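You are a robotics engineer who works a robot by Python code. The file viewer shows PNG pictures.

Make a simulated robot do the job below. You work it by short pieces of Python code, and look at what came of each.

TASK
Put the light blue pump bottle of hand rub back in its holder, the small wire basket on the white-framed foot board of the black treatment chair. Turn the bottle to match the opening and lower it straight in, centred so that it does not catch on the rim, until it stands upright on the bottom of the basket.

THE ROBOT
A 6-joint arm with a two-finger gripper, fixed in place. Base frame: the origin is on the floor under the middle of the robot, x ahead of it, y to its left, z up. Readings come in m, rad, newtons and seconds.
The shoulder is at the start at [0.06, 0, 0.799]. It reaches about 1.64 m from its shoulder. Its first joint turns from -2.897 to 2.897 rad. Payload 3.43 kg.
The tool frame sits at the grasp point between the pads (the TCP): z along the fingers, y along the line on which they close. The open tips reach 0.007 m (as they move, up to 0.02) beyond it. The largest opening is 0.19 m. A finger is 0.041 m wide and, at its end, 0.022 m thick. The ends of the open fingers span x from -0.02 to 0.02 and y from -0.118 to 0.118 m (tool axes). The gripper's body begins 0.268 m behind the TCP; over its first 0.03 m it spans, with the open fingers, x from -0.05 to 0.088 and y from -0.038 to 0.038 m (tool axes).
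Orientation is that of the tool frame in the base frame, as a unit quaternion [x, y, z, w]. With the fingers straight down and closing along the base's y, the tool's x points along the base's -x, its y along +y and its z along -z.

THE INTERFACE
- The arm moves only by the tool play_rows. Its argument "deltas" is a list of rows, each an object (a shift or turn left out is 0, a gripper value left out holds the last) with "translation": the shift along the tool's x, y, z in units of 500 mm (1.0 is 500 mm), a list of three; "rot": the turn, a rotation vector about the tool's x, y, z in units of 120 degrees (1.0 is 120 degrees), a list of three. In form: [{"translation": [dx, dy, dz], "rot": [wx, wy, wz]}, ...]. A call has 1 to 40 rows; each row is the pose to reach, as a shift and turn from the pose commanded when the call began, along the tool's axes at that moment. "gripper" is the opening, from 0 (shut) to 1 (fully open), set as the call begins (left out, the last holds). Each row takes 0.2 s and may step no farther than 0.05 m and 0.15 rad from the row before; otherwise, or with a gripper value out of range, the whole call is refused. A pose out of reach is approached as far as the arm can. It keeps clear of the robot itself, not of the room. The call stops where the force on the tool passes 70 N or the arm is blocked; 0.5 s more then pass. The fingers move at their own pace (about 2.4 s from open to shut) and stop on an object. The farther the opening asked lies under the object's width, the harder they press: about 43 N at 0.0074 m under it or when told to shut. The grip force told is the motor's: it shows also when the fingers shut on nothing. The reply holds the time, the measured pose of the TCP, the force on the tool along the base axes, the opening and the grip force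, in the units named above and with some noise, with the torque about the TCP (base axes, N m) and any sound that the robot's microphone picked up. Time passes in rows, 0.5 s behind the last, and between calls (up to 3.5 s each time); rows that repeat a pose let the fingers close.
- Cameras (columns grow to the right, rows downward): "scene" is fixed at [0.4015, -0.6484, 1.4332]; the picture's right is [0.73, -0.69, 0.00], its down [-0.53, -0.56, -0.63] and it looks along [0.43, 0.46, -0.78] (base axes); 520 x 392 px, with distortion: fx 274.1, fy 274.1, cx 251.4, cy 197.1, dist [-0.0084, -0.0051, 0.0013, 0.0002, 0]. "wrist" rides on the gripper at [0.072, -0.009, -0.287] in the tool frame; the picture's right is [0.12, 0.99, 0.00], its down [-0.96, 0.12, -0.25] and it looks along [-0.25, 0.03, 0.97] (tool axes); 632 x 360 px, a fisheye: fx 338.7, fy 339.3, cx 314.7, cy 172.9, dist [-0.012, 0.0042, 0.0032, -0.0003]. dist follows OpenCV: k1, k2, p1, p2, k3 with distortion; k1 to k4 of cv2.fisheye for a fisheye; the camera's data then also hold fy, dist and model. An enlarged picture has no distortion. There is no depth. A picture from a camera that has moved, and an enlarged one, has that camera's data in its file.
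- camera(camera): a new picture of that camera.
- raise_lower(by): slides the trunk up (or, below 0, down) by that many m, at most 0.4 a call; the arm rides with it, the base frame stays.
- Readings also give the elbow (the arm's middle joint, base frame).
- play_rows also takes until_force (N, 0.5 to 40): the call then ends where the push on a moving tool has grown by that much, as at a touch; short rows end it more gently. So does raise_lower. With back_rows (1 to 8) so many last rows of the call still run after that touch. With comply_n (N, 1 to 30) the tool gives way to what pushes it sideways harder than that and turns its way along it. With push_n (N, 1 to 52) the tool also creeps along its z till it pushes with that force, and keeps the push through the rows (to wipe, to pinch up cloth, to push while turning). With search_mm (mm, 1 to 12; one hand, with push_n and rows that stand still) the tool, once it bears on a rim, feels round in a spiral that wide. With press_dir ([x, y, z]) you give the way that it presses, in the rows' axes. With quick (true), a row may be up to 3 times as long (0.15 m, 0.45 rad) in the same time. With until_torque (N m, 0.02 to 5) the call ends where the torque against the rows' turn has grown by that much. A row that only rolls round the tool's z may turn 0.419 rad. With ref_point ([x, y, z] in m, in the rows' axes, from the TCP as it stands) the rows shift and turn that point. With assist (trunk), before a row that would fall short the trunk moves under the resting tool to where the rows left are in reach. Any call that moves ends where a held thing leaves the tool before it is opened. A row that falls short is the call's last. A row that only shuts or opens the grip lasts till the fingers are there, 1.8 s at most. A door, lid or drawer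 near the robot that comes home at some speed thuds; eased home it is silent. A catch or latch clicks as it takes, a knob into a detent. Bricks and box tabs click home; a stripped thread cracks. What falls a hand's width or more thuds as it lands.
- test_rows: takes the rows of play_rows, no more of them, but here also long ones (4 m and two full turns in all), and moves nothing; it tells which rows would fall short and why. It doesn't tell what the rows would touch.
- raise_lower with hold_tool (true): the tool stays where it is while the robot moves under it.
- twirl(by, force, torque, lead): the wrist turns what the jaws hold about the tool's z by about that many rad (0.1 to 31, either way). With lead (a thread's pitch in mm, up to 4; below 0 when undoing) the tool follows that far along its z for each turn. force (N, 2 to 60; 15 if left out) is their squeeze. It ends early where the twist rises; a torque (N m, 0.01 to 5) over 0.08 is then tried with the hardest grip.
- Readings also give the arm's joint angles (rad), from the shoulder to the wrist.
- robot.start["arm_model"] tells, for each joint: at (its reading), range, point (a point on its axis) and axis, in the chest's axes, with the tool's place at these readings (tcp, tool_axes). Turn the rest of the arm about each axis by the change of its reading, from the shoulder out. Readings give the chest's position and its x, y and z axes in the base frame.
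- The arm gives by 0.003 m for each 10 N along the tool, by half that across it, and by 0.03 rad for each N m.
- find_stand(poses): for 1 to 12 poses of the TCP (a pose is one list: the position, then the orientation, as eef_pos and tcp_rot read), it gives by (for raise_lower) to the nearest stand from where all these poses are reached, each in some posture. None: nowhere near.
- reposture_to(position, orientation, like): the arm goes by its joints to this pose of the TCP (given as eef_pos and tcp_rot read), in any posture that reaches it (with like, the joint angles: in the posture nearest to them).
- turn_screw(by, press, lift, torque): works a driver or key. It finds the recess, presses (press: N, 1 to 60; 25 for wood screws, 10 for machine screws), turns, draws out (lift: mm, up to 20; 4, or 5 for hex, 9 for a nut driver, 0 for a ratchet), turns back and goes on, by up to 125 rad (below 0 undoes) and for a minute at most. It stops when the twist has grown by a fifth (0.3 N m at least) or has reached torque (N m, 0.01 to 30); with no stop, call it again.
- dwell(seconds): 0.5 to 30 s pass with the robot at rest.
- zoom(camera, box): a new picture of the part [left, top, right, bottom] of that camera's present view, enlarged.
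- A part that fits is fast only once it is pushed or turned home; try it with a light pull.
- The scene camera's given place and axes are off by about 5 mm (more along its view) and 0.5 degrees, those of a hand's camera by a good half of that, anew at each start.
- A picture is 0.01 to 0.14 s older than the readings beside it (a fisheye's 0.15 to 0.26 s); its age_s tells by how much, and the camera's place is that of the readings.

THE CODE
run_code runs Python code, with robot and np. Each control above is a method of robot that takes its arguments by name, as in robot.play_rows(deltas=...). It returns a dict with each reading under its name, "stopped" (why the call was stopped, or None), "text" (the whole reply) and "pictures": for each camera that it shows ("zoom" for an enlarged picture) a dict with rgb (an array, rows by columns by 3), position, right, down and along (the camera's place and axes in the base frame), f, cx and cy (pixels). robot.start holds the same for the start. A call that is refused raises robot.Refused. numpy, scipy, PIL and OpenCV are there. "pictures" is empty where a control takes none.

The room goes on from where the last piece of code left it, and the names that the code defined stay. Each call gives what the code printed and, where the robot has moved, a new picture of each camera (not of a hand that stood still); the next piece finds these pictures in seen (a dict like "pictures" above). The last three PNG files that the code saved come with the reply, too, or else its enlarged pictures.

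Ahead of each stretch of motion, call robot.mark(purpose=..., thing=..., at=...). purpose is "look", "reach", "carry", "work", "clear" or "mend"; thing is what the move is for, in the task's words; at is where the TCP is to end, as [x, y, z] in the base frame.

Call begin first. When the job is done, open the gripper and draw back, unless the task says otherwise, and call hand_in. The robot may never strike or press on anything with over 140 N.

Request:
begin()

```text
The code runs in /workdir/runs/start0.
t: 0.0
eef_pos: [0.6566, -0.541, 1.0935]
tcp_rot: [0.0, 1.0, 0.001, 0.0]
force: [-0.3, 0.2, 0.4]
wrist_torque: [0.0, -0.01, -0.02]
grip_width: 0.19
finger_force: 0.1
joint angles: [0.737, 0.361, 0.0, 1.175, 0.0, 1.606, -0.737]
elbow: [0.2803, -0.1979, 1.4421]
trunk travel left (down, up): [-0.174, 0.066]
chest position: [-0.0003, -0.0005, 0.7981]
chest axes: [[1.0, 0.0004, -0.0001], [-0.0004, 1.0, 0.0002], [0.0001, -0.0002, 1.0]]
at 0 s; pictures: scene, wrist
```

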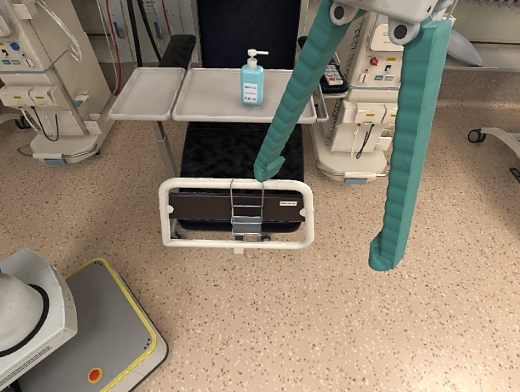

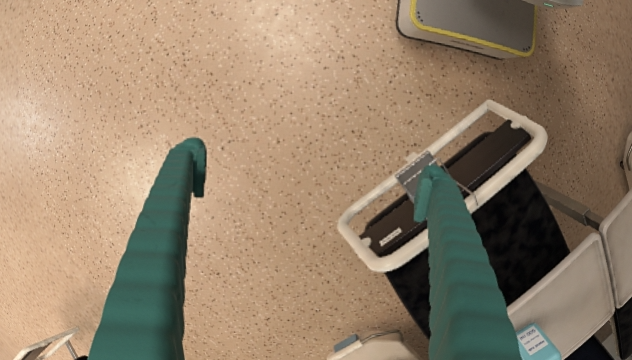

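```python
import json
from PIL import Image
print({k:v for k,v in robot.start.items() if k not in('pictures',)})
for k,p in robot.start['pictures'].items():
    print(k,{a:b for a,b in p.items() if a!='rgb'})
z1=robot.zoom(camera='scene',box=[215,35,295,115])
z2=robot.zoom(camera='scene',box=[205,170,295,260])
z3=robot.zoom(camera='wrist',box=[380,130,490,240])
for z in (z1,z2,z3):
    p=z['pictures']['zoom'];print(p['rgb'].shape,{a:b for a,b in p.items() if a!='rgb'})
```

```text
{'stopped': None, 'text': 't: 0.0\neef_pos: [0.6566, -0.541, 1.0935]\ntcp_rot: [0.0, 1.0, 0.001, 0.0]\nforce: [-0.3, 0.2, 0.4]\nwrist_torque: [0.0, -0.01, -0.02]\ngrip_width: 0.19\nfinger_force: 0.1\njoint angles: [0.737, 0.361, 0.0, 1.175, 0.0, 1.606, -0.737]\nelbow: [0.2803, -0.1979, 1.4421]\ntrunk travel left (down, up): [-0.174, 0.066]\nchest position: [-0.0003, -0.0005, 0.7981]\nchest axes: [[1.0, 0.0004, -0.0001], [-0.0004, 1.0, 0.0002], [0.0001, -0.0002, 1.0]]', 't': 0.0, 'eef_pos': [0.6566, -0.541, 1.0935], 'tcp_rot': [0.0, 1.0, 0.001, 0.0], 'force': [-0.3, 0.2, 0.4], 'wrist_torque': [0.0, -0.01, -0.02], 'grip_width': 0.19, 'finger_force': 0.1, 'joint angles': [0.737, 0.361, 0.0, 1.175, 0.0, 1.606, -0.737], 'elbow': [0.2803, -0.1979, 1.4421], 'trunk travel left (down, up)': [-0.174, 0.066], 'chest position': [-0.0003, -0.0005, 0.7981], 'chest axes': [[1.0, 0.0004, -0.0001], [-0.0004, 1.0, 0.0002], [0.0001, -0.0002, 1.0]], 'arm_model': {'at': [0.73653, 0.36181, 0.0, 1.17478, 0.0, 1.605, -0.73705], 'range': [[-2.86234, 2.86234], [-1.46608, 2.05949], [0.0, 0.0], [0.03491, 2.56563], [-2.86234, 2.86234], [-2.00713, 2.00713], [-3.00197, 3.00197]], 'point': [[0.06, 0.0001, -0.2143], [0.0599, 0.0001, 0.0001], [0.1156, -0.0503, 0.1986], [0.2784, -0.198, 0.6451], [0.3986, -0.3069, 0.6983], [0.6566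, -0.5409, 0.7102], [0.6566, -0.5409, 0.6402]], 'axis': [[0.0001, -0.0002, -1.0], [0.6718, 0.7408, -0.0001], [0.0, 0.0, 0.0], [0.6718, 0.7408, -0.0001], [0.7403, -0.6714, 0.0344], [0.6718, 0.7408, -0.0001], [0.0001, -0.0002, -1.0]], 'slides': [False, False, False, False, False, False, False], 'tcp': [0.6566, -0.541, 0.2952], 'tool_axes': [[-1.0, -0.0005, -0.0001], [-0.0005, 1.0, -0.0002], [0.0001, -0.0002, -1.0]]}}
scene {'position': array([ 0.4015, -0.6484,  1.4332]), 'right': array([ 0.7253, -0.6884,  0.    ]), 'down': array([-0.5347, -0.5634, -0.6298]), 'along': array([ 0.4335,  0.4568, -0.7768]), 'f': 274.1, 'cx': 251.4, 'cy': 197.1, 'fy': 274.1, 'dist': array([-0.0084, -0.0051,  0.0013,  0.0002,  0.    ]), 'model': 'radial', 'age_s': 0.097}
wrist {'position': array([ 0.5857, -0.5492,  1.3804]), 'right': array([-1.212e-01,  9.926e-01,  8.000e-04]), 'down': array([0.9621, 0.1173, 0.2462]), 'along': array([ 0.2442,  0.0307, -0.9692]), 'f': 338.7, 'cx': 314.7, 'cy': 172.9, 'fy': 339.3, 'dist': array([-0.012 ,  0.0042,  0.0032, -0.0003]), 'model': 'fisheye', 'age_s': 0.211}
(392, 520, 3) {'position': array([ 0.4015, -0.6484,  1.4332]), 'right': array([ 0.7253, -0.6884,  0.    ]), 'down': array([-0.5347, -0.5634, -0.6298]), 'along': array([ 0.4335,  0.4568, -0.7768]), 'f': 1327.1, 'cx': 242.3, 'cy': 789.7, 'age_s': 0.097}
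(392, 520, 3) {'position': array([ 0.4015, -0.6484,  1.4332]), 'right': array([ 0.7253, -0.6884,  0.    ]), 'down': array([-0.5347, -0.5634, -0.6298]), 'along': array([ 0.4335,  0.4568, -0.7768]), 'f': 1192.5, 'cx': 266.0, 'cy': 117.9, 'age_s': 0.097}
(632, 632, 3) {'position': array([ 0.5857, -0.5492,  1.3804]), 'right': array([-1.212e-01,  9.926e-01,  8.000e-04]), 'down': array([0.9621, 0.1173, 0.2462]), 'along': array([ 0.2442,  0.0307, -0.9692]), 'f': 1641.0, 'cx': -320.6, 'cy': 249.1, 'age_s': 0.211}
at 0 s; pictures: 002_zoom.png, 003_zoom.png, 004_zoom.png
```

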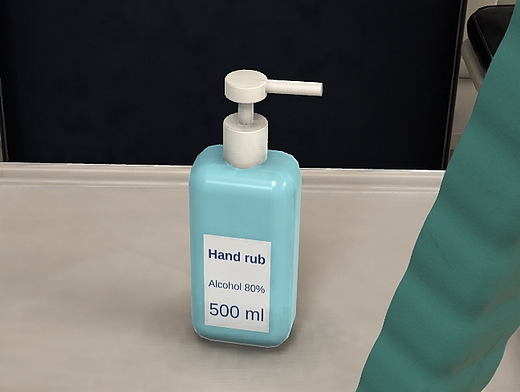

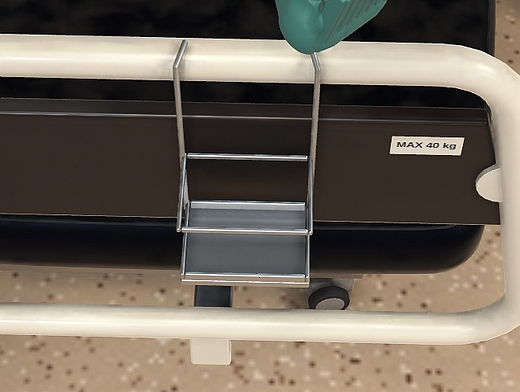

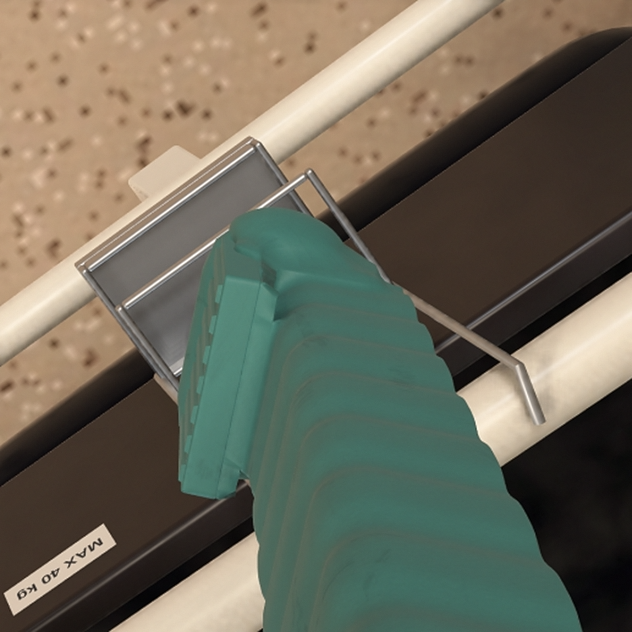

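```python
import cv2,os
from scipy.spatial.transform import Rotation as Rot
def ray(p,u,v):
    if p.get('model')=='fisheye':
        K=np.array([[p['f'],0,p['cx']],[0,p['fy'],p['cy']],[0,0,1]])
        x,y=cv2.fisheye.undistortPoints(np.array([[[u,v]]],float),K,np.array(p['dist']))[0,0]
    elif p.get('model')=='radial':
        K=np.array([[p['f'],0,p['cx']],[0,p['fy'],p['cy']],[0,0,1]])
        x,y=cv2.undistortPoints(np.array([[[u,v]]],float),K,np.array(p['dist']))[0,0]
    else:
        x=(u-p['cx'])/p['f'];y=(v-p['cy'])/p.get('fy',p['f'])
    d=x*np.array(p['right'])+y*np.array(p['down'])+np.array(p['along'])
    return np.array(p['position']),d/np.linalg.norm(d)
def tri(*obs):
    A=np.zeros((3,3));b=np.zeros(3);rs=[ray(*o) for o in obs]
    for o,d in rs:
        M=np.eye(3)-np.outer(d,d);A+=M;b+=M@o
    X=np.linalg.solve(A,b)
    return X,[round(float(np.linalg.norm(np.cross(X-o,d))),4) for o,d in rs]
def atz(p,u,v,z):
    o,d=ray(p,u,v);return o+d*(z-o[2])/d[2]
def proj(p,X):
    q=np.array(X)-np.array(p['position']);c=np.array([q@p['right'],q@p['down'],q@p['along']])
    if p.get('model')=='fisheye':
        K=np.array([[p['f'],0,p['cx']],[0,p['fy'],p['cy']],[0,0,1]])
        return cv2.fisheye.distortPoints((c[:2]/c[2]).reshape(1,1,2),K,np.array(p['dist']))[0,0]
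    return np.array([p['cx']+p['f']*c[0]/c[2],p['cy']+p.get('fy',p['f'])*c[1]/c[2]])
def show(p,name,box=None,s=2):
    im=Image.fromarray(p['rgb'].astype(np.uint8))
    if box: im=im.crop(box)
    im=im.resize((im.width*s,im.height*s),Image.LANCZOS);im.save(name)
np.set_printoptions(precision=4,suppress=True)
Sb=z1['pictures']['zoom'];Sk=z2['pictures']['zoom'];Wk=z3['pictures']['zoom']
Wb=robot.zoom(camera='wrist',box=[490,280,570,360])['pictures']['zoom']
Sk2=robot.zoom(camera='scene',box=[212,175,284,245])['pictures']['zoom']
print({a:b for a,b in Sk2.items() if a!='rgb'})
for n,s,w in [('top front left',(179,229),(311,173)),('top front right',(309,233),(119,309)),('low FL',(183,275),(254,142)),('low FR',(306,278),(83,268)),('hook bend L',(176,66),(520,365)),('hook end L',(184,42),(540,422)),('label',(426,146),(61,568))]:
    print(n,*tri((Sk,*s),(Wk,*w)))
show(Wb,'a.png',s=1);show(Sk2,'b.png',s=2);show(Sb,'c.png',s=2)
```

```text
{'position': array([ 0.4015, -0.6484,  1.4332]), 'right': array([ 0.7253, -0.6884,  0.    ]), 'down': array([-0.5347, -0.5634, -0.6298]), 'along': array([ 0.4335,  0.4568, -0.7768]), 'f': 1534.2, 'cx': 279.0, 'cy': 123.6, 'age_s': 0.097}
top front left [ 0.6854 -0.2688  0.7223] [0.0072, 0.0072]
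top front right [ 0.7506 -0.3362  0.724 ] [0.0082, 0.0082]
low FL [ 0.6825 -0.2738  0.6691] [0.0083, 0.0083]
low FR [ 0.7474 -0.3387  0.67  ] [0.0084, 0.0084]
hook bend L [ 0.7299 -0.2219  0.8237] [0.0066, 0.0066]
hook end L [ 0.7516 -0.2056  0.8183] [0.0072, 0.0072]
label [ 0.8684 -0.3408  0.7256] [0.0073, 0.0073]
at 0 s; pictures: a.png, b.png, c.png
```

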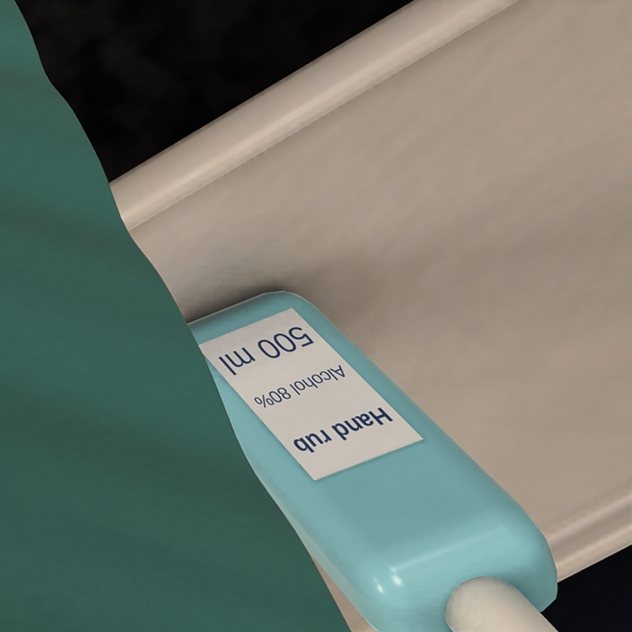

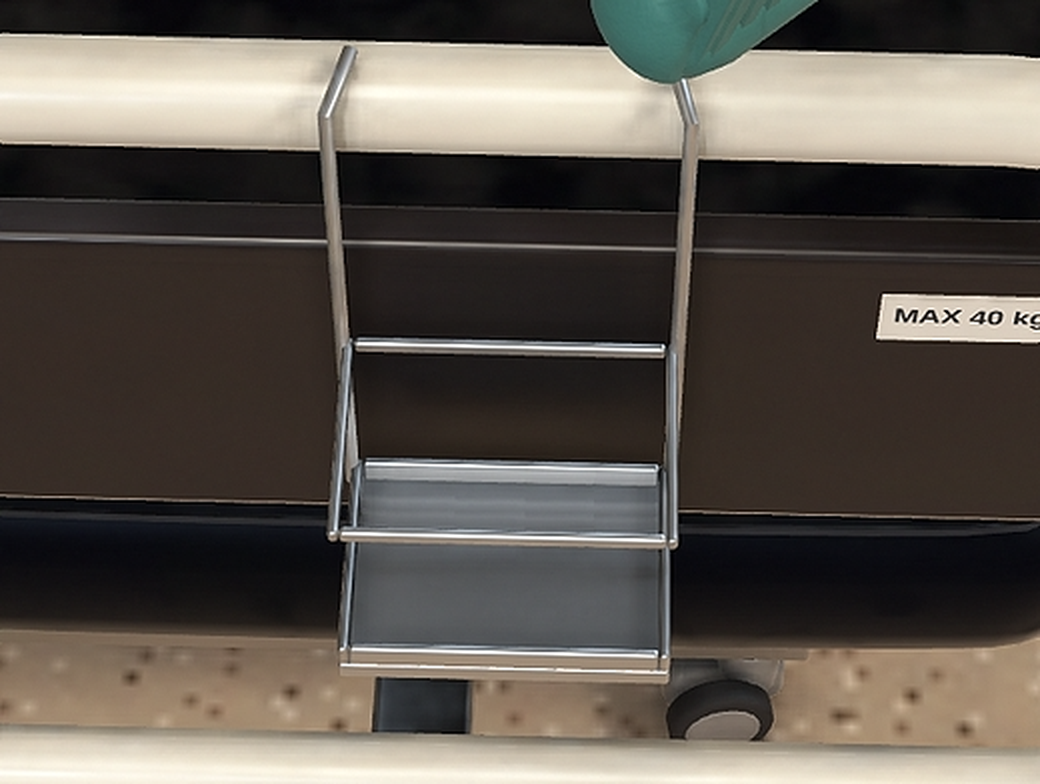

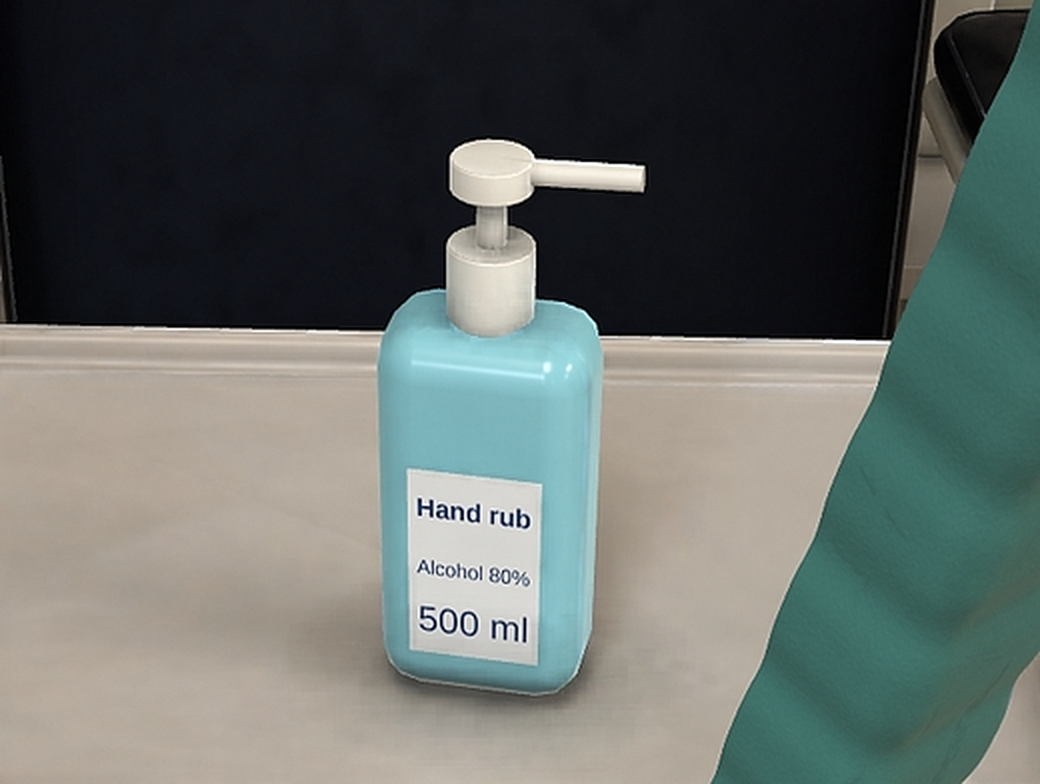

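```python
for n,s,w in [('TL',(407.5/2,468.5/2),(423.5,438)),('TR',(542/2,485/2),(314.5,480)),('BL',(410/2,649/2),(293,308)),('BR',(538/2,666/2),(199,346))]:
    print(n,*tri((Sb,*s),(Wb,*w)))
S0=robot.start['pictures']['scene'];W0=robot.start['pictures']['wrist']
show(S0,'a.png',s=3);show(W0,'b.png',s=3)
```

```text
TL [1.0671 0.0916 0.8936] [0.0056, 0.0056]
TR [1.101  0.0499 0.891 ] [0.0057, 0.0057]
BL [1.0612 0.0848 0.8205] [0.0062, 0.0062]
BR [1.0908 0.0397 0.8212] [0.0056, 0.0056]
at 0 s; pictures: a.png, b.png
```

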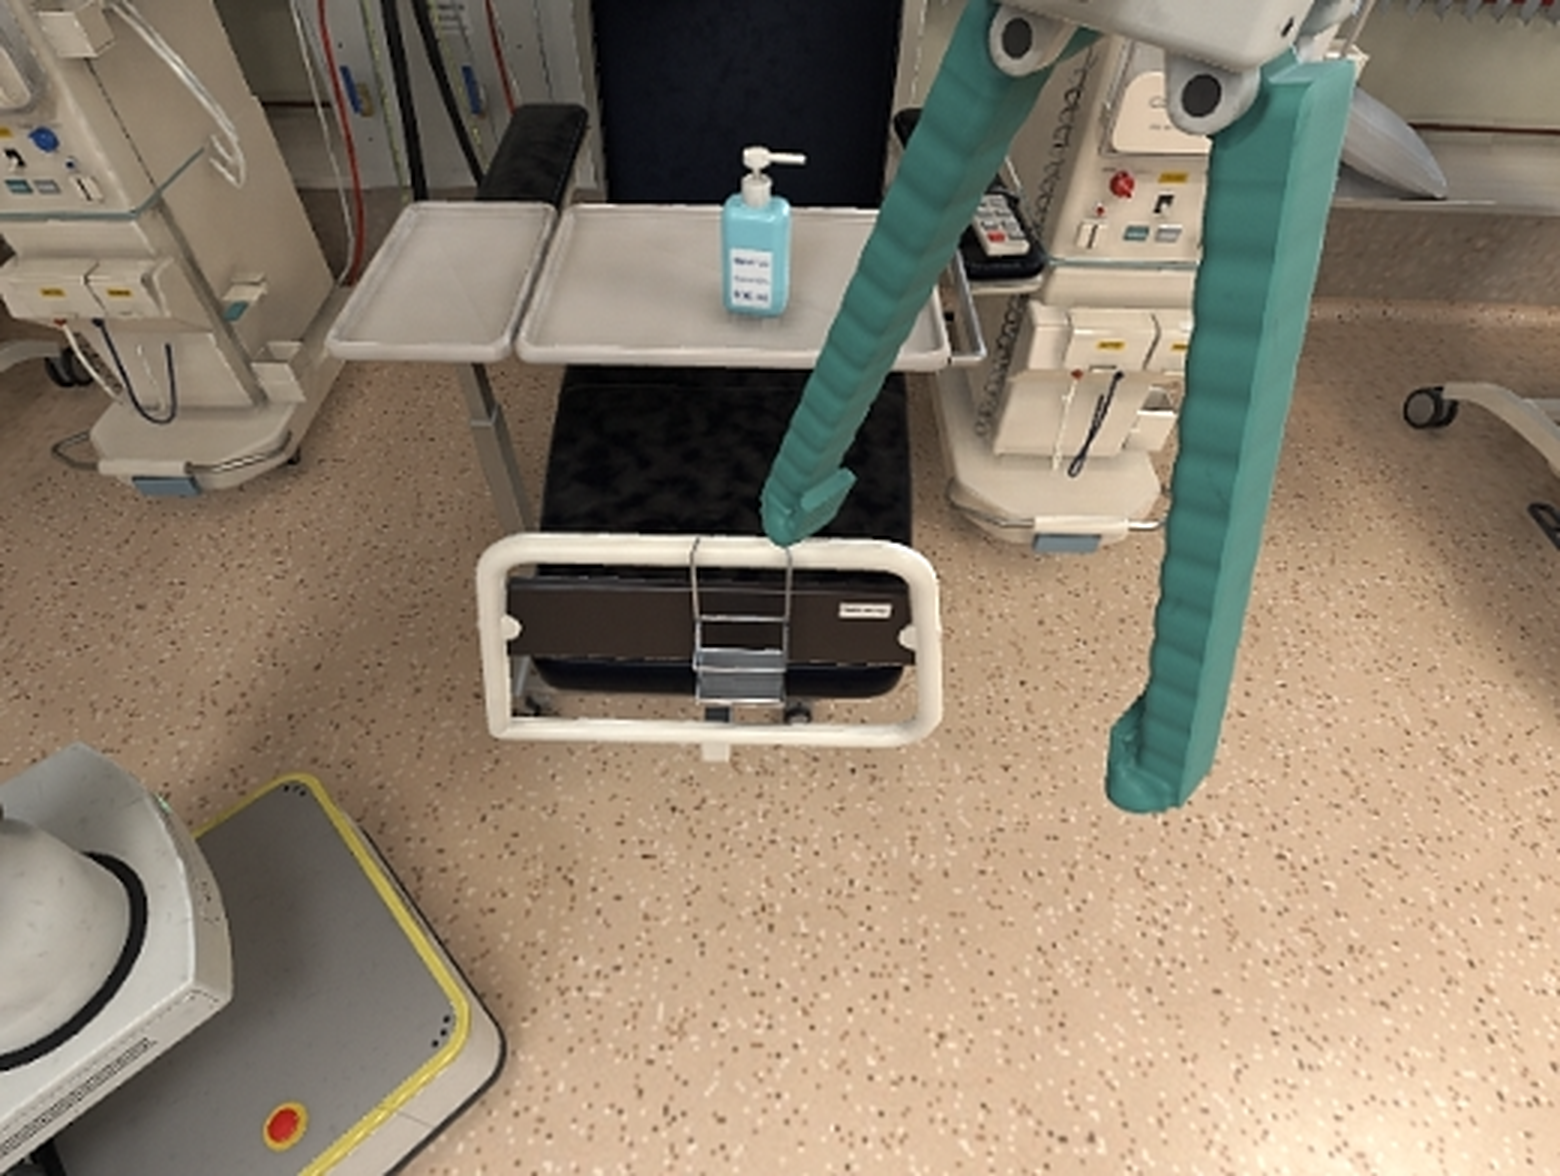

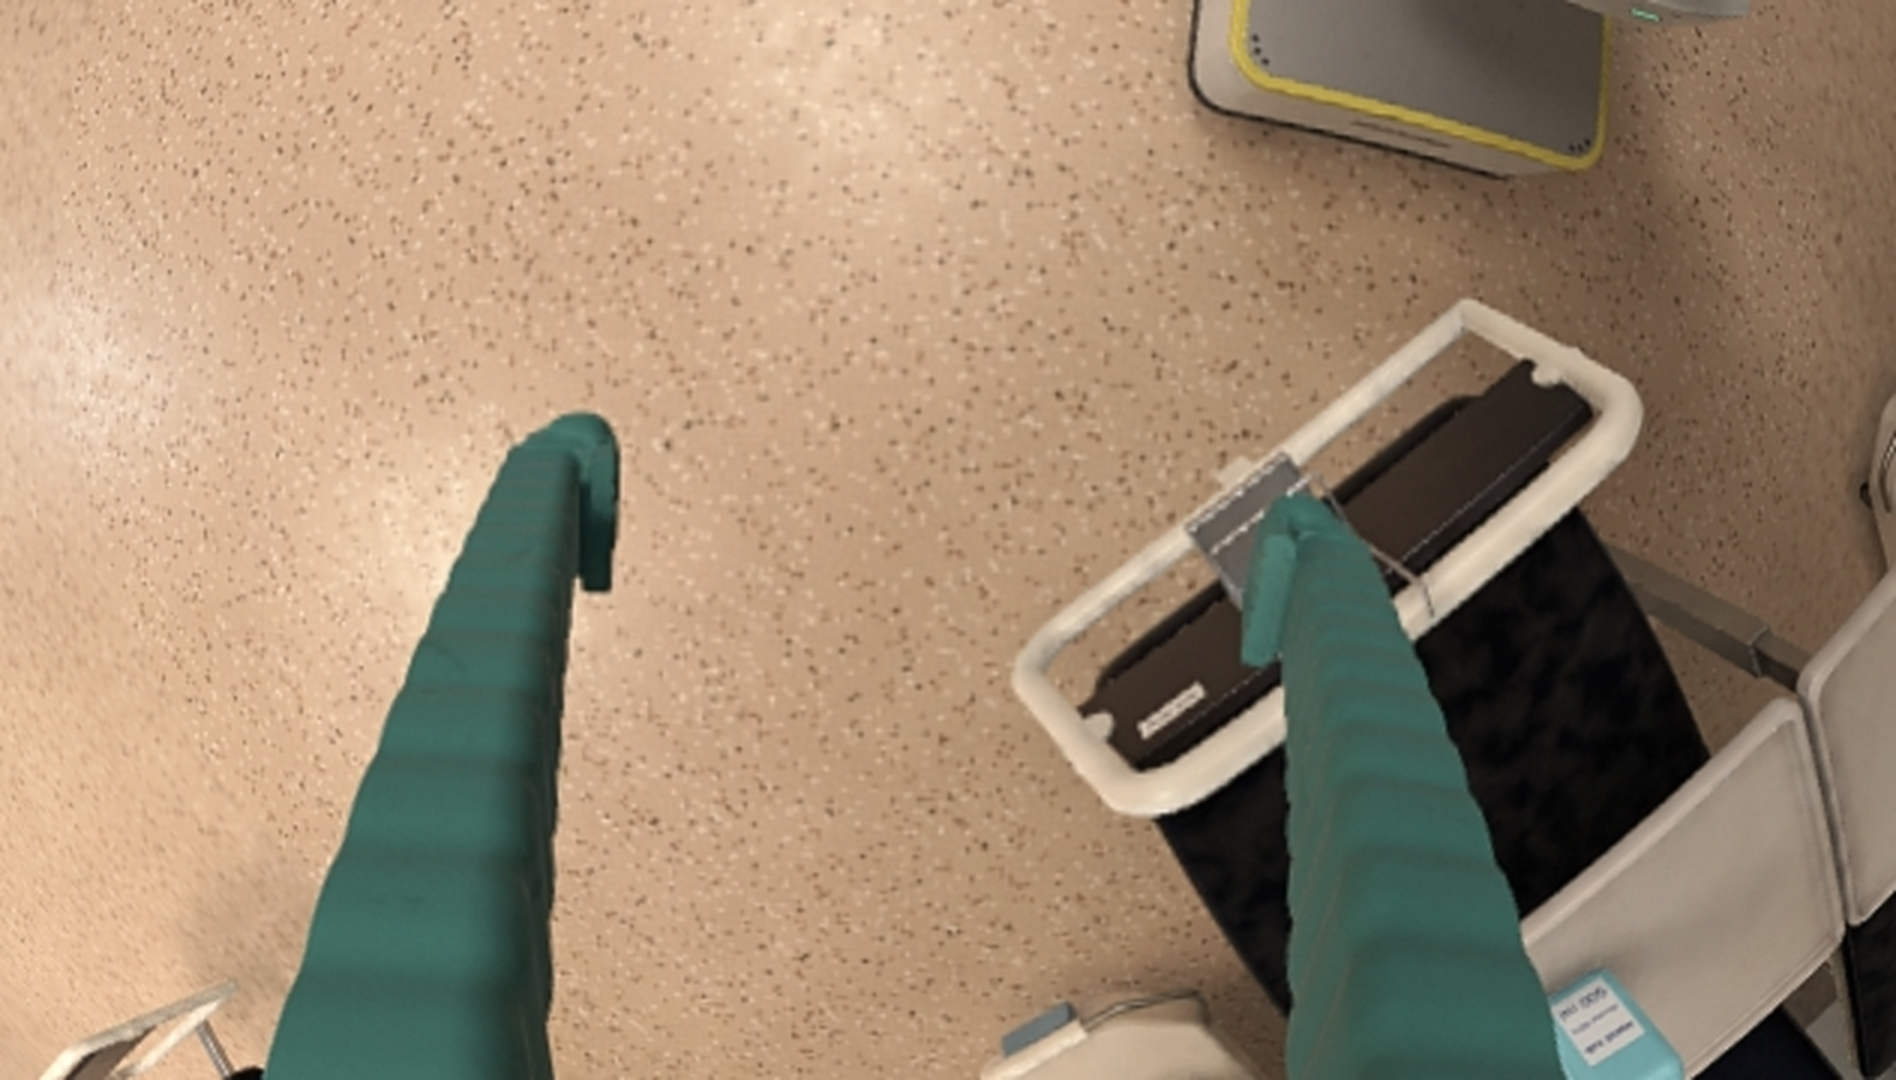

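```python
import time
def zoom(c,box): return robot.zoom(camera=c,box=[int(round(b)) for b in box])['pictures']['zoom']
def wtiles():
    return [zoom('wrist',[x,y,x+180,y+180]) for y in (0,180) for x in (0,151,301,452)]
def stiles():
    return [zoom('scene',[x,y,x+130,y+98]) for y in (0,98,196,294) for x in (0,130,260,390)]
t=time.time()
T={'W0':wtiles(),'S':stiles()}
print(time.time()-t)
def rect(tiles,x0,x1,y0,y1,res,z=0):
    xs=np.arange(x0,x1,res);ys=np.arange(y0,y1,res)
    out=np.zeros((len(ys),len(xs),3),np.uint8);best=np.full(out.shape[:2],0.,np.float32)
    for p in tiles:
        R=np.array([p['right'],p['down'],p['along']]);K=np.array([[p['f'],0,p['cx']],[0,p['f'],p['cy']],[0,0,1]])
        H=K@R@np.array([[res,0,x0-p['position'][0]],[0,res,y0-p['position'][1]],[0,0,z-p['position'][2]]])
        h,w=p['rgb'].shape[:2]
        yy,xx=np.mgrid[:h,:w];wt=np.minimum(np.minimum(xx,w-1-xx),np.minimum(yy,h-1-yy)).astype(np.float32)
        im=cv2.warpPerspective(p['rgb'].astype(np.uint8),H,(len(xs),len(ys)),flags=cv2.INTER_LINEAR|cv2.WARP_INVERSE_MAP)
        ww=cv2.warpPerspective(wt,H,(len(xs),len(ys)),flags=cv2.INTER_LINEAR|cv2.WARP_INVERSE_MAP)
        m=ww>best;out[m]=im[m];best[m]=ww[m]
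    return out
A=rect(T['W0'],0,2,-1.6,0.6,0.002);B=rect(T['S'],0,2,-1.6,0.6,0.002)
Image.fromarray(np.hstack([A,B])).save('a.png')
print([ (p['position'],p['along']) for p in T['W0'][:3]])
```

```text
23.65471625328064
[(array([ 0.5857, -0.5492,  1.3804]), array([ 0.2442,  0.0307, -0.9692])), (array([ 0.5857, -0.5492,  1.3804]), array([ 0.2442,  0.0307, -0.9692])), (array([ 0.5857, -0.5492,  1.3804]), array([ 0.2442,  0.0307, -0.9692]))]
at 0 s; pictures: a.png
```

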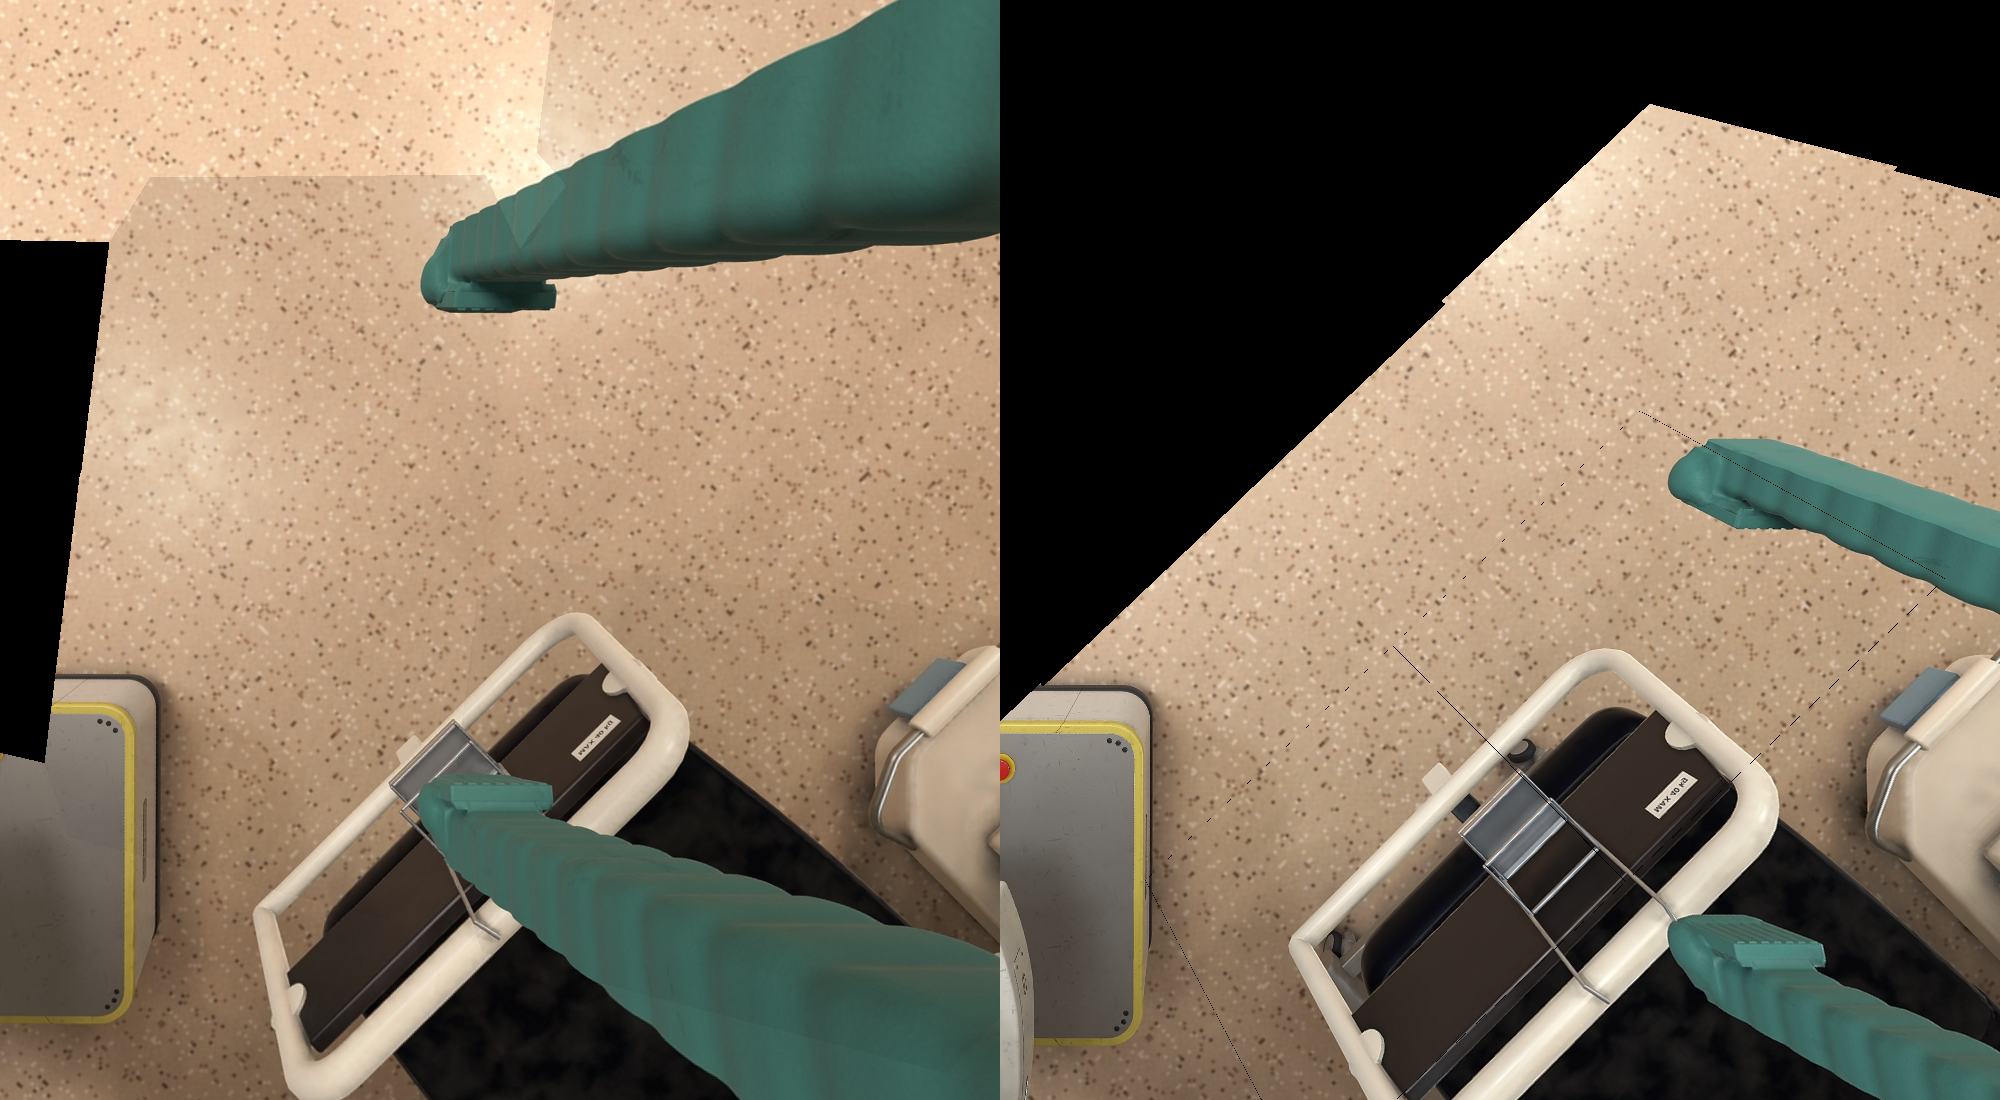

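```python
from scipy.optimize import least_squares
def camR(p):
    R=np.array([p['right'],p['down'],p['along']]).T;u,s,vt=np.linalg.svd(R);return u@vt
def hp(im):
    g=np.log(cv2.cvtColor(im,cv2.COLOR_RGB2GRAY).astype(np.float32)+10);return cv2.GaussianBlur(g,(0,0),1)-cv2.GaussianBlur(g,(0,0),6)
def floormask(im):
    f=cv2.GaussianBlur(im,(0,0),3).astype(int);return (f[...,0]>110)&(f[...,0]-f[...,2]>28)&(f[...,0]-f[...,1]>17)
def floormatch(a,b,ext=(0,2.2,-1.6,1.4),res=0.002):
    A=rect(T[a],*ext,res);B=rect(T[b],*ext,res);ga,gb=hp(A),hp(B);ma,mb=floormask(A),floormask(B)
    out=[];h=24;s=32
    for y in range(h+s,A.shape[0]-h-s,40):
        for x in range(h+s,A.shape[1]-h-s,40):
            if ma[y-h-6:y+h+7,x-h-6:x+h+7].mean()<0.995: continue
            r=cv2.matchTemplate(gb[y-h-s:y+h+s+1,x-h-s:x+h+s+1],ga[y-h:y+h+1,x-h:x+h+1],cv2.TM_CCOEFF_NORMED)
            _,mx,_,(i,j)=cv2.minMaxLoc(r)
            if mx<0.8 or min(i,j)<1 or max(i,j)>2*s-1: continue
            dx=i-s+0.5*(r[j,i-1]-r[j,i+1])/(r[j,i-1]-2*mx+r[j,i+1]);dy=j-s+0.5*(r[j-1,i]-r[j+1,i])/(r[j-1,i]-2*mx+r[j+1,i])
            Xa=np.array([ext[0]+x*res,ext[2]+y*res,0]);Xb=Xa+[dx*res,dy*res,0]
            out.append([camR(T[a][0]).T@(Xa-T[a][0]['position']),camR(T[b][0]).T@(Xb-T[b][0]['position'])])
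    return np.array(out)
FM={('W0','S'):floormatch('W0','S')}
print(len(FM['W0','S']))
def isscene(p): return np.allclose(p['position'],S0['position'],atol=1e-3)
def pose(p,x):
    e=x[:6] if isscene(p) else x[6:12]
    R=camR(p);return np.array(p['position'])+R@e[:3],R@Rot.from_rotvec(e[3:]).as_matrix()
def cor(p,x=None):
    x=CAL if x is None else x
    o,R=pose(p,x);q=dict(p);q.update(position=o,right=R[:,0],down=R[:,1],along=R[:,2]);return q
sig=np.array([.004,.004,.007,.007,.007,.007,.0025,.0025,.004,.004,.004,.004])
def fres(x):
    out=[]
    for (a,b),m in FM.items():
        P=[]
        for k,n in enumerate((a,b)):
            o,R=pose(T[n][0],x);d=m[:,k]@R.T;P.append(o+d*(-o[2]/d[:,2:3]))
        out.append((P[0]-P[1])[:,:2].ravel())
    return np.concatenate(out)
r=least_squares(lambda x:np.r_[fres(x)/0.001,x/sig],np.zeros(12),loss='soft_l1',f_scale=2,x_scale=sig);CAL=r.x
print(CAL,fres(CAL).std(),fres(CAL*0).std())
for n,s,w in [('top front left',(179,229),(311,173)),('top front right',(309,233),(119,309)),('low FL',(183,275),(254,142)),('low FR',(306,278),(83,268)),('hook bend L',(176,66),(520,365)),('hook end L',(184,42),(540,422)),('label',(426,146),(61,568))]:
    print(n,*tri((cor(Sk),*s),(cor(Wk),*w)))
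for n,s,w in [('TL',(407.5/2,468.5/2),(423.5,438)),('TR',(542/2,485/2),(314.5,480)),('BL',(410/2,649/2),(293,308)),('BR',(538/2,666/2),(199,346))]:
    print(n,*tri((cor(Sb),*s),(cor(Wb),*w)))
```

```text
177
[ 0.0083 -0.0047  0.0086 -0.0058  0.009  -0.0062  0.0006 -0.0034 -0.0011
  0.0022 -0.0012  0.0009] 0.0012036133770725814 0.02608720279048055
top front left [ 0.6769 -0.2966  0.7683] [0.0009, 0.0009]
top front right [ 0.7391 -0.3573  0.7655] [0.0001, 0.0001]
low FL [ 0.6747 -0.3007  0.717 ] [0.0002, 0.0002]
low FR [ 0.7363 -0.3598  0.7144] [0.0, 0.0]
hook bend L [ 0.7168 -0.2548  0.8657] [0.0008, 0.0008]
hook end L [ 0.7368 -0.2397  0.8605] [0.0003, 0.0003]
label [ 0.8507 -0.3607  0.7642] [0.0007, 0.0007]
TL [1.0012 0.0023 0.9527] [0.0008, 0.0008]
TR [ 1.0323 -0.0325  0.9492] [0.0008, 0.0008]
BL [1.0036 0.005  0.8809] [0.0009, 0.0009]
BR [ 1.031  -0.0338  0.8806] [0.0014, 0.0014]
at 0 s; pictures: none, as the robot has not moved
```

```python
from scipy.spatial.transform import Slerp
from scipy.interpolate import CubicSpline
Rdown=Rot.from_quat([0,1,0,0])
def ori(yaw,tilt): return Rot.from_euler('z',yaw,degrees=True)*Rot.from_euler('y',-tilt,degrees=True)*Rdown
cmd=[np.array(robot.start['eef_pos']),Rot.from_quat([0,1,0,0])]
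def rows(poses):
    p0,R0=cmd
    return [{'translation':(R0.inv().apply(np.array(p)-p0)/0.5).tolist(),'rot':((R0.inv()*R).as_rotvec()/np.radians(120)).tolist()} for p,R in poses]
def ease(n):
    t=np.arange(1,n+1)/n;return 0.5-0.5*np.cos(np.pi*t)
def line(p,R,n=None,v=0.04,w=0.12):
    p0,R0=cmd;p=np.array(p);rv=(R0.inv()*R).as_rotvec()
    n=n or max(2,int(np.ceil(1.57*max(np.linalg.norm(p-p0)/v,np.linalg.norm(rv)/w))))
    return [(p0+s*(p-p0),R0*Rot.from_rotvec(s*rv)) for s in ease(n)]
def play(poses,**k):
    global last
    last=robot.play_rows(deltas=rows(poses),**k);print(last['text'])
    if last['stopped']: cmd[:]=[np.array(last['eef_pos']),Rot.from_quat(last['tcp_rot'])]
    else: cmd[:]=[np.array(poses[-1][0]),poses[-1][1]]
    return last
print(ori(40,45).as_matrix())
for tl in (45,55):
    print(robot.test_rows(deltas=rows([([0.79,-0.31,1.08],ori(35,14)),([0.94,-0.07,1.05],ori(38,tl)),([1.04,0.0,0.97],ori(38,tl)),([1.04,0.0,1.05],ori(38,tl)),([0.73,-0.3,1.05],ori(45,tl)),([0.73,-0.3,0.8],ori(45,tl))]))['text'])
m=FM['W0','S'];e=fres(CAL).reshape(-1,2);print(np.percentile(np.linalg.norm(e,axis=1),[25,50,75,90,99]))
```

```text
[[-0.5417 -0.6428  0.5417]
 [-0.4545  0.766   0.4545]
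 [-0.7071 -0.     -0.7071]]
every row is in reach
every row is in reach
[0.0001 0.0002 0.0004 0.0006 0.001 ]
at 0 s; pictures: scene, wrist
```

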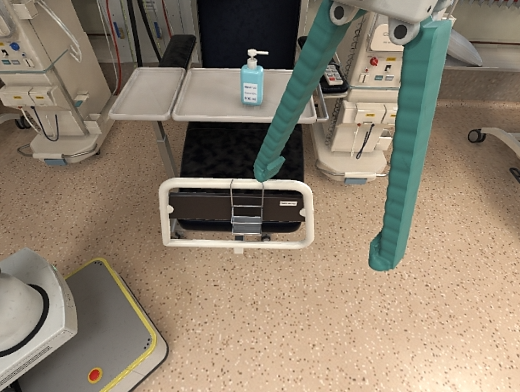

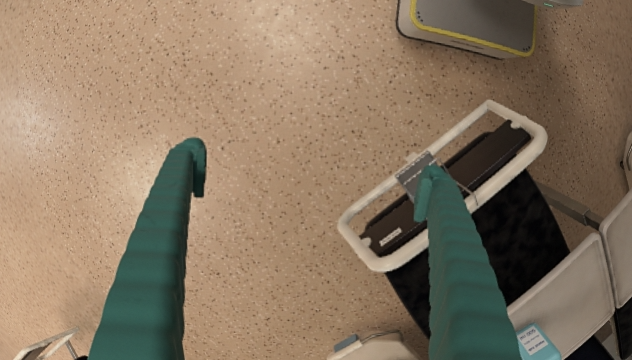

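```python
P1=[0.785,-0.30,1.06]
robot.mark(purpose='reach',thing='light blue pump bottle of hand rub',at=P1)
r1=play(line(P1,ori(30,17)))
W1=robot.camera(camera='wrist')['pictures']['wrist']
T['W1']=wtiles()
print({a:b for a,b in W1.items() if a!='rgb'}); print(T['W1'][0]['position'],T['W1'][-1]['position'])
```

```text
t: 2.6
eef_pos: [0.7848, -0.3, 1.0601]
tcp_rot: [-0.256, 0.956, 0.038, 0.141]
force: [0.1, 0.5, 0.1]
wrist_torque: [0.02, -0.03, 0.01]
grip_width: 0.19
finger_force: 0.0
joint angles: [0.525, 0.225, 0.0, 1.478, 0.264, 1.3, -1.1]
elbow: [0.2377, -0.1019, 1.479]
joints allow a turn about the tool's z of: [4.014, -1.92]
trunk travel left (down, up): [-0.174, 0.066]
chest position: [-0.0004, -0.0005, 0.7981]
chest axes: [[1.0, 0.0, 0.0], [0.0, 1.0, 0.0002], [0.0, -0.0002, 1.0]]
{'position': array([ 0.6588, -0.3846,  1.3142]), 'right': array([-0.5953,  0.8028, -0.0325]), 'down': array([0.6787, 0.524 , 0.5146]), 'along': array([ 0.4301,  0.2843, -0.8568]), 'f': 338.7, 'cx': 314.7, 'cy': 172.9, 'fy': 339.3, 'dist': array([-0.012 ,  0.0042,  0.0032, -0.0003]), 'model': 'fisheye', 'age_s': 0.24}
[ 0.6588 -0.3846  1.3142] [ 0.6588 -0.3846  1.3142]
at 3 s; pictures: scene, wrist, 041_zoom.png, 042_zoom.png, 043_zoom.png
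```

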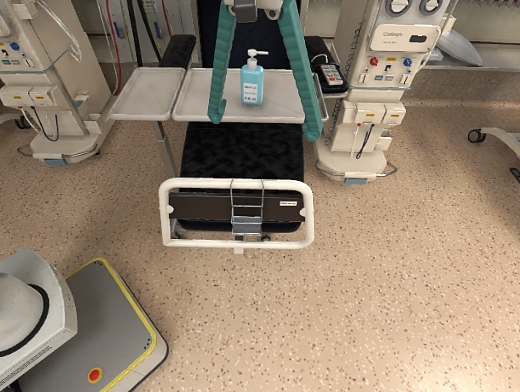

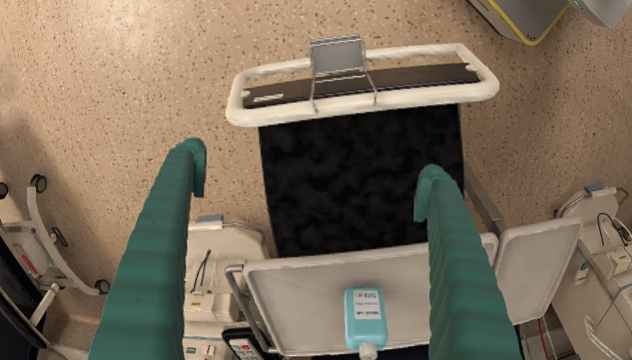

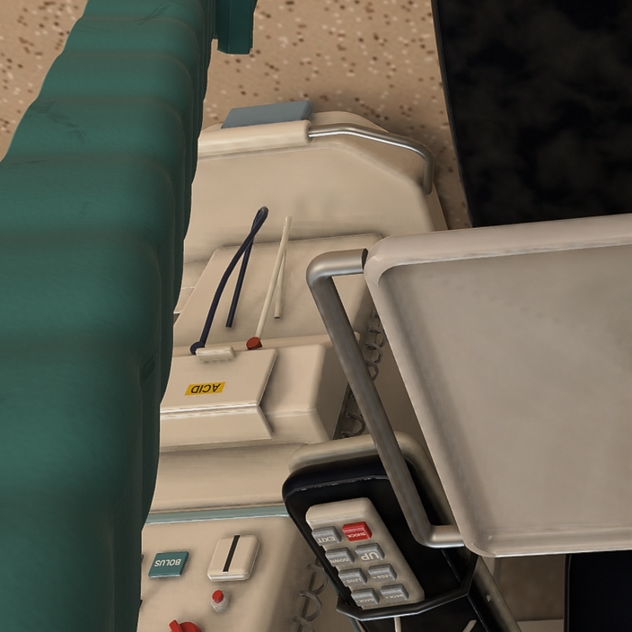

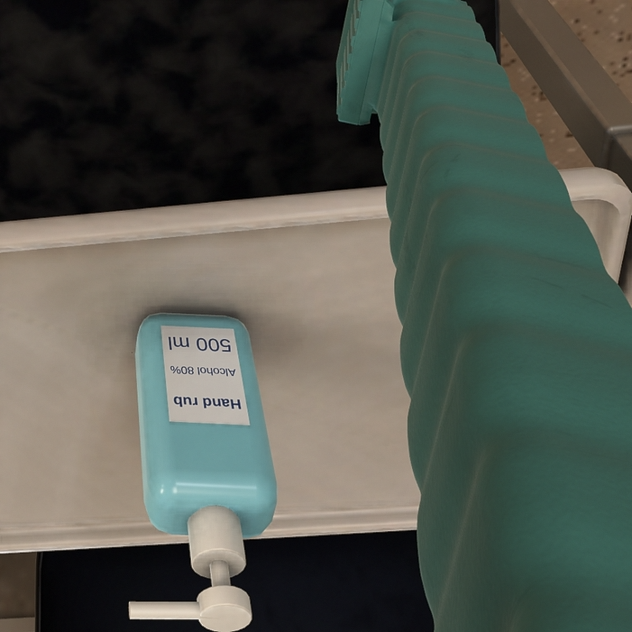

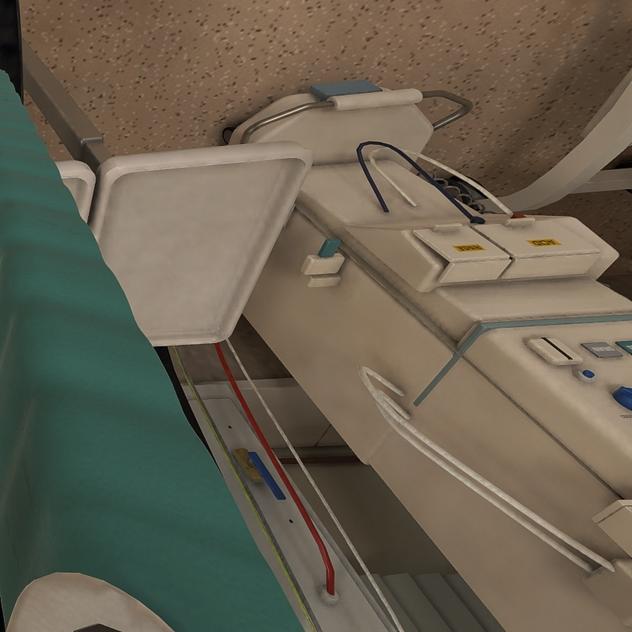

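```python
W1k=zoom('wrist',[297,28,387,118]);W1b=zoom('wrist',[326,280,406,360])
Sk3=zoom('scene',[212,175,284,245])
T['S1']=stiles()
FM['W1','S1']=floormatch('W1','S1');FM['W1','W0']=floormatch('W1','W0')
print({k:len(v) for k,v in FM.items()})
r=least_squares(lambda x:np.r_[fres(x)/0.0005,x/sig],CAL,loss='soft_l1',f_scale=2,x_scale=sig);CAL=r.x
print(CAL);e=fres(CAL).reshape(-1,2);print(np.percentile(np.linalg.norm(e,axis=1),[25,50,75,90,99]))
show(W1k,'a.png',s=2);show(W1b,'b.png',s=2);show(Sk3,'c.png',s=3)
```

```text
{('W0', 'S'): 177, ('W1', 'S1'): 140, ('W1', 'W0'): 133}
[-0.0561  0.0009  0.0386 -0.0064  0.0173  0.0027  0.059  -0.0355  0.0141
  0.0058 -0.0074  0.012 ]
[0.0005 0.001  0.0021 0.0038 0.0361]
at 3 s; pictures: a.png, b.png, c.png
```

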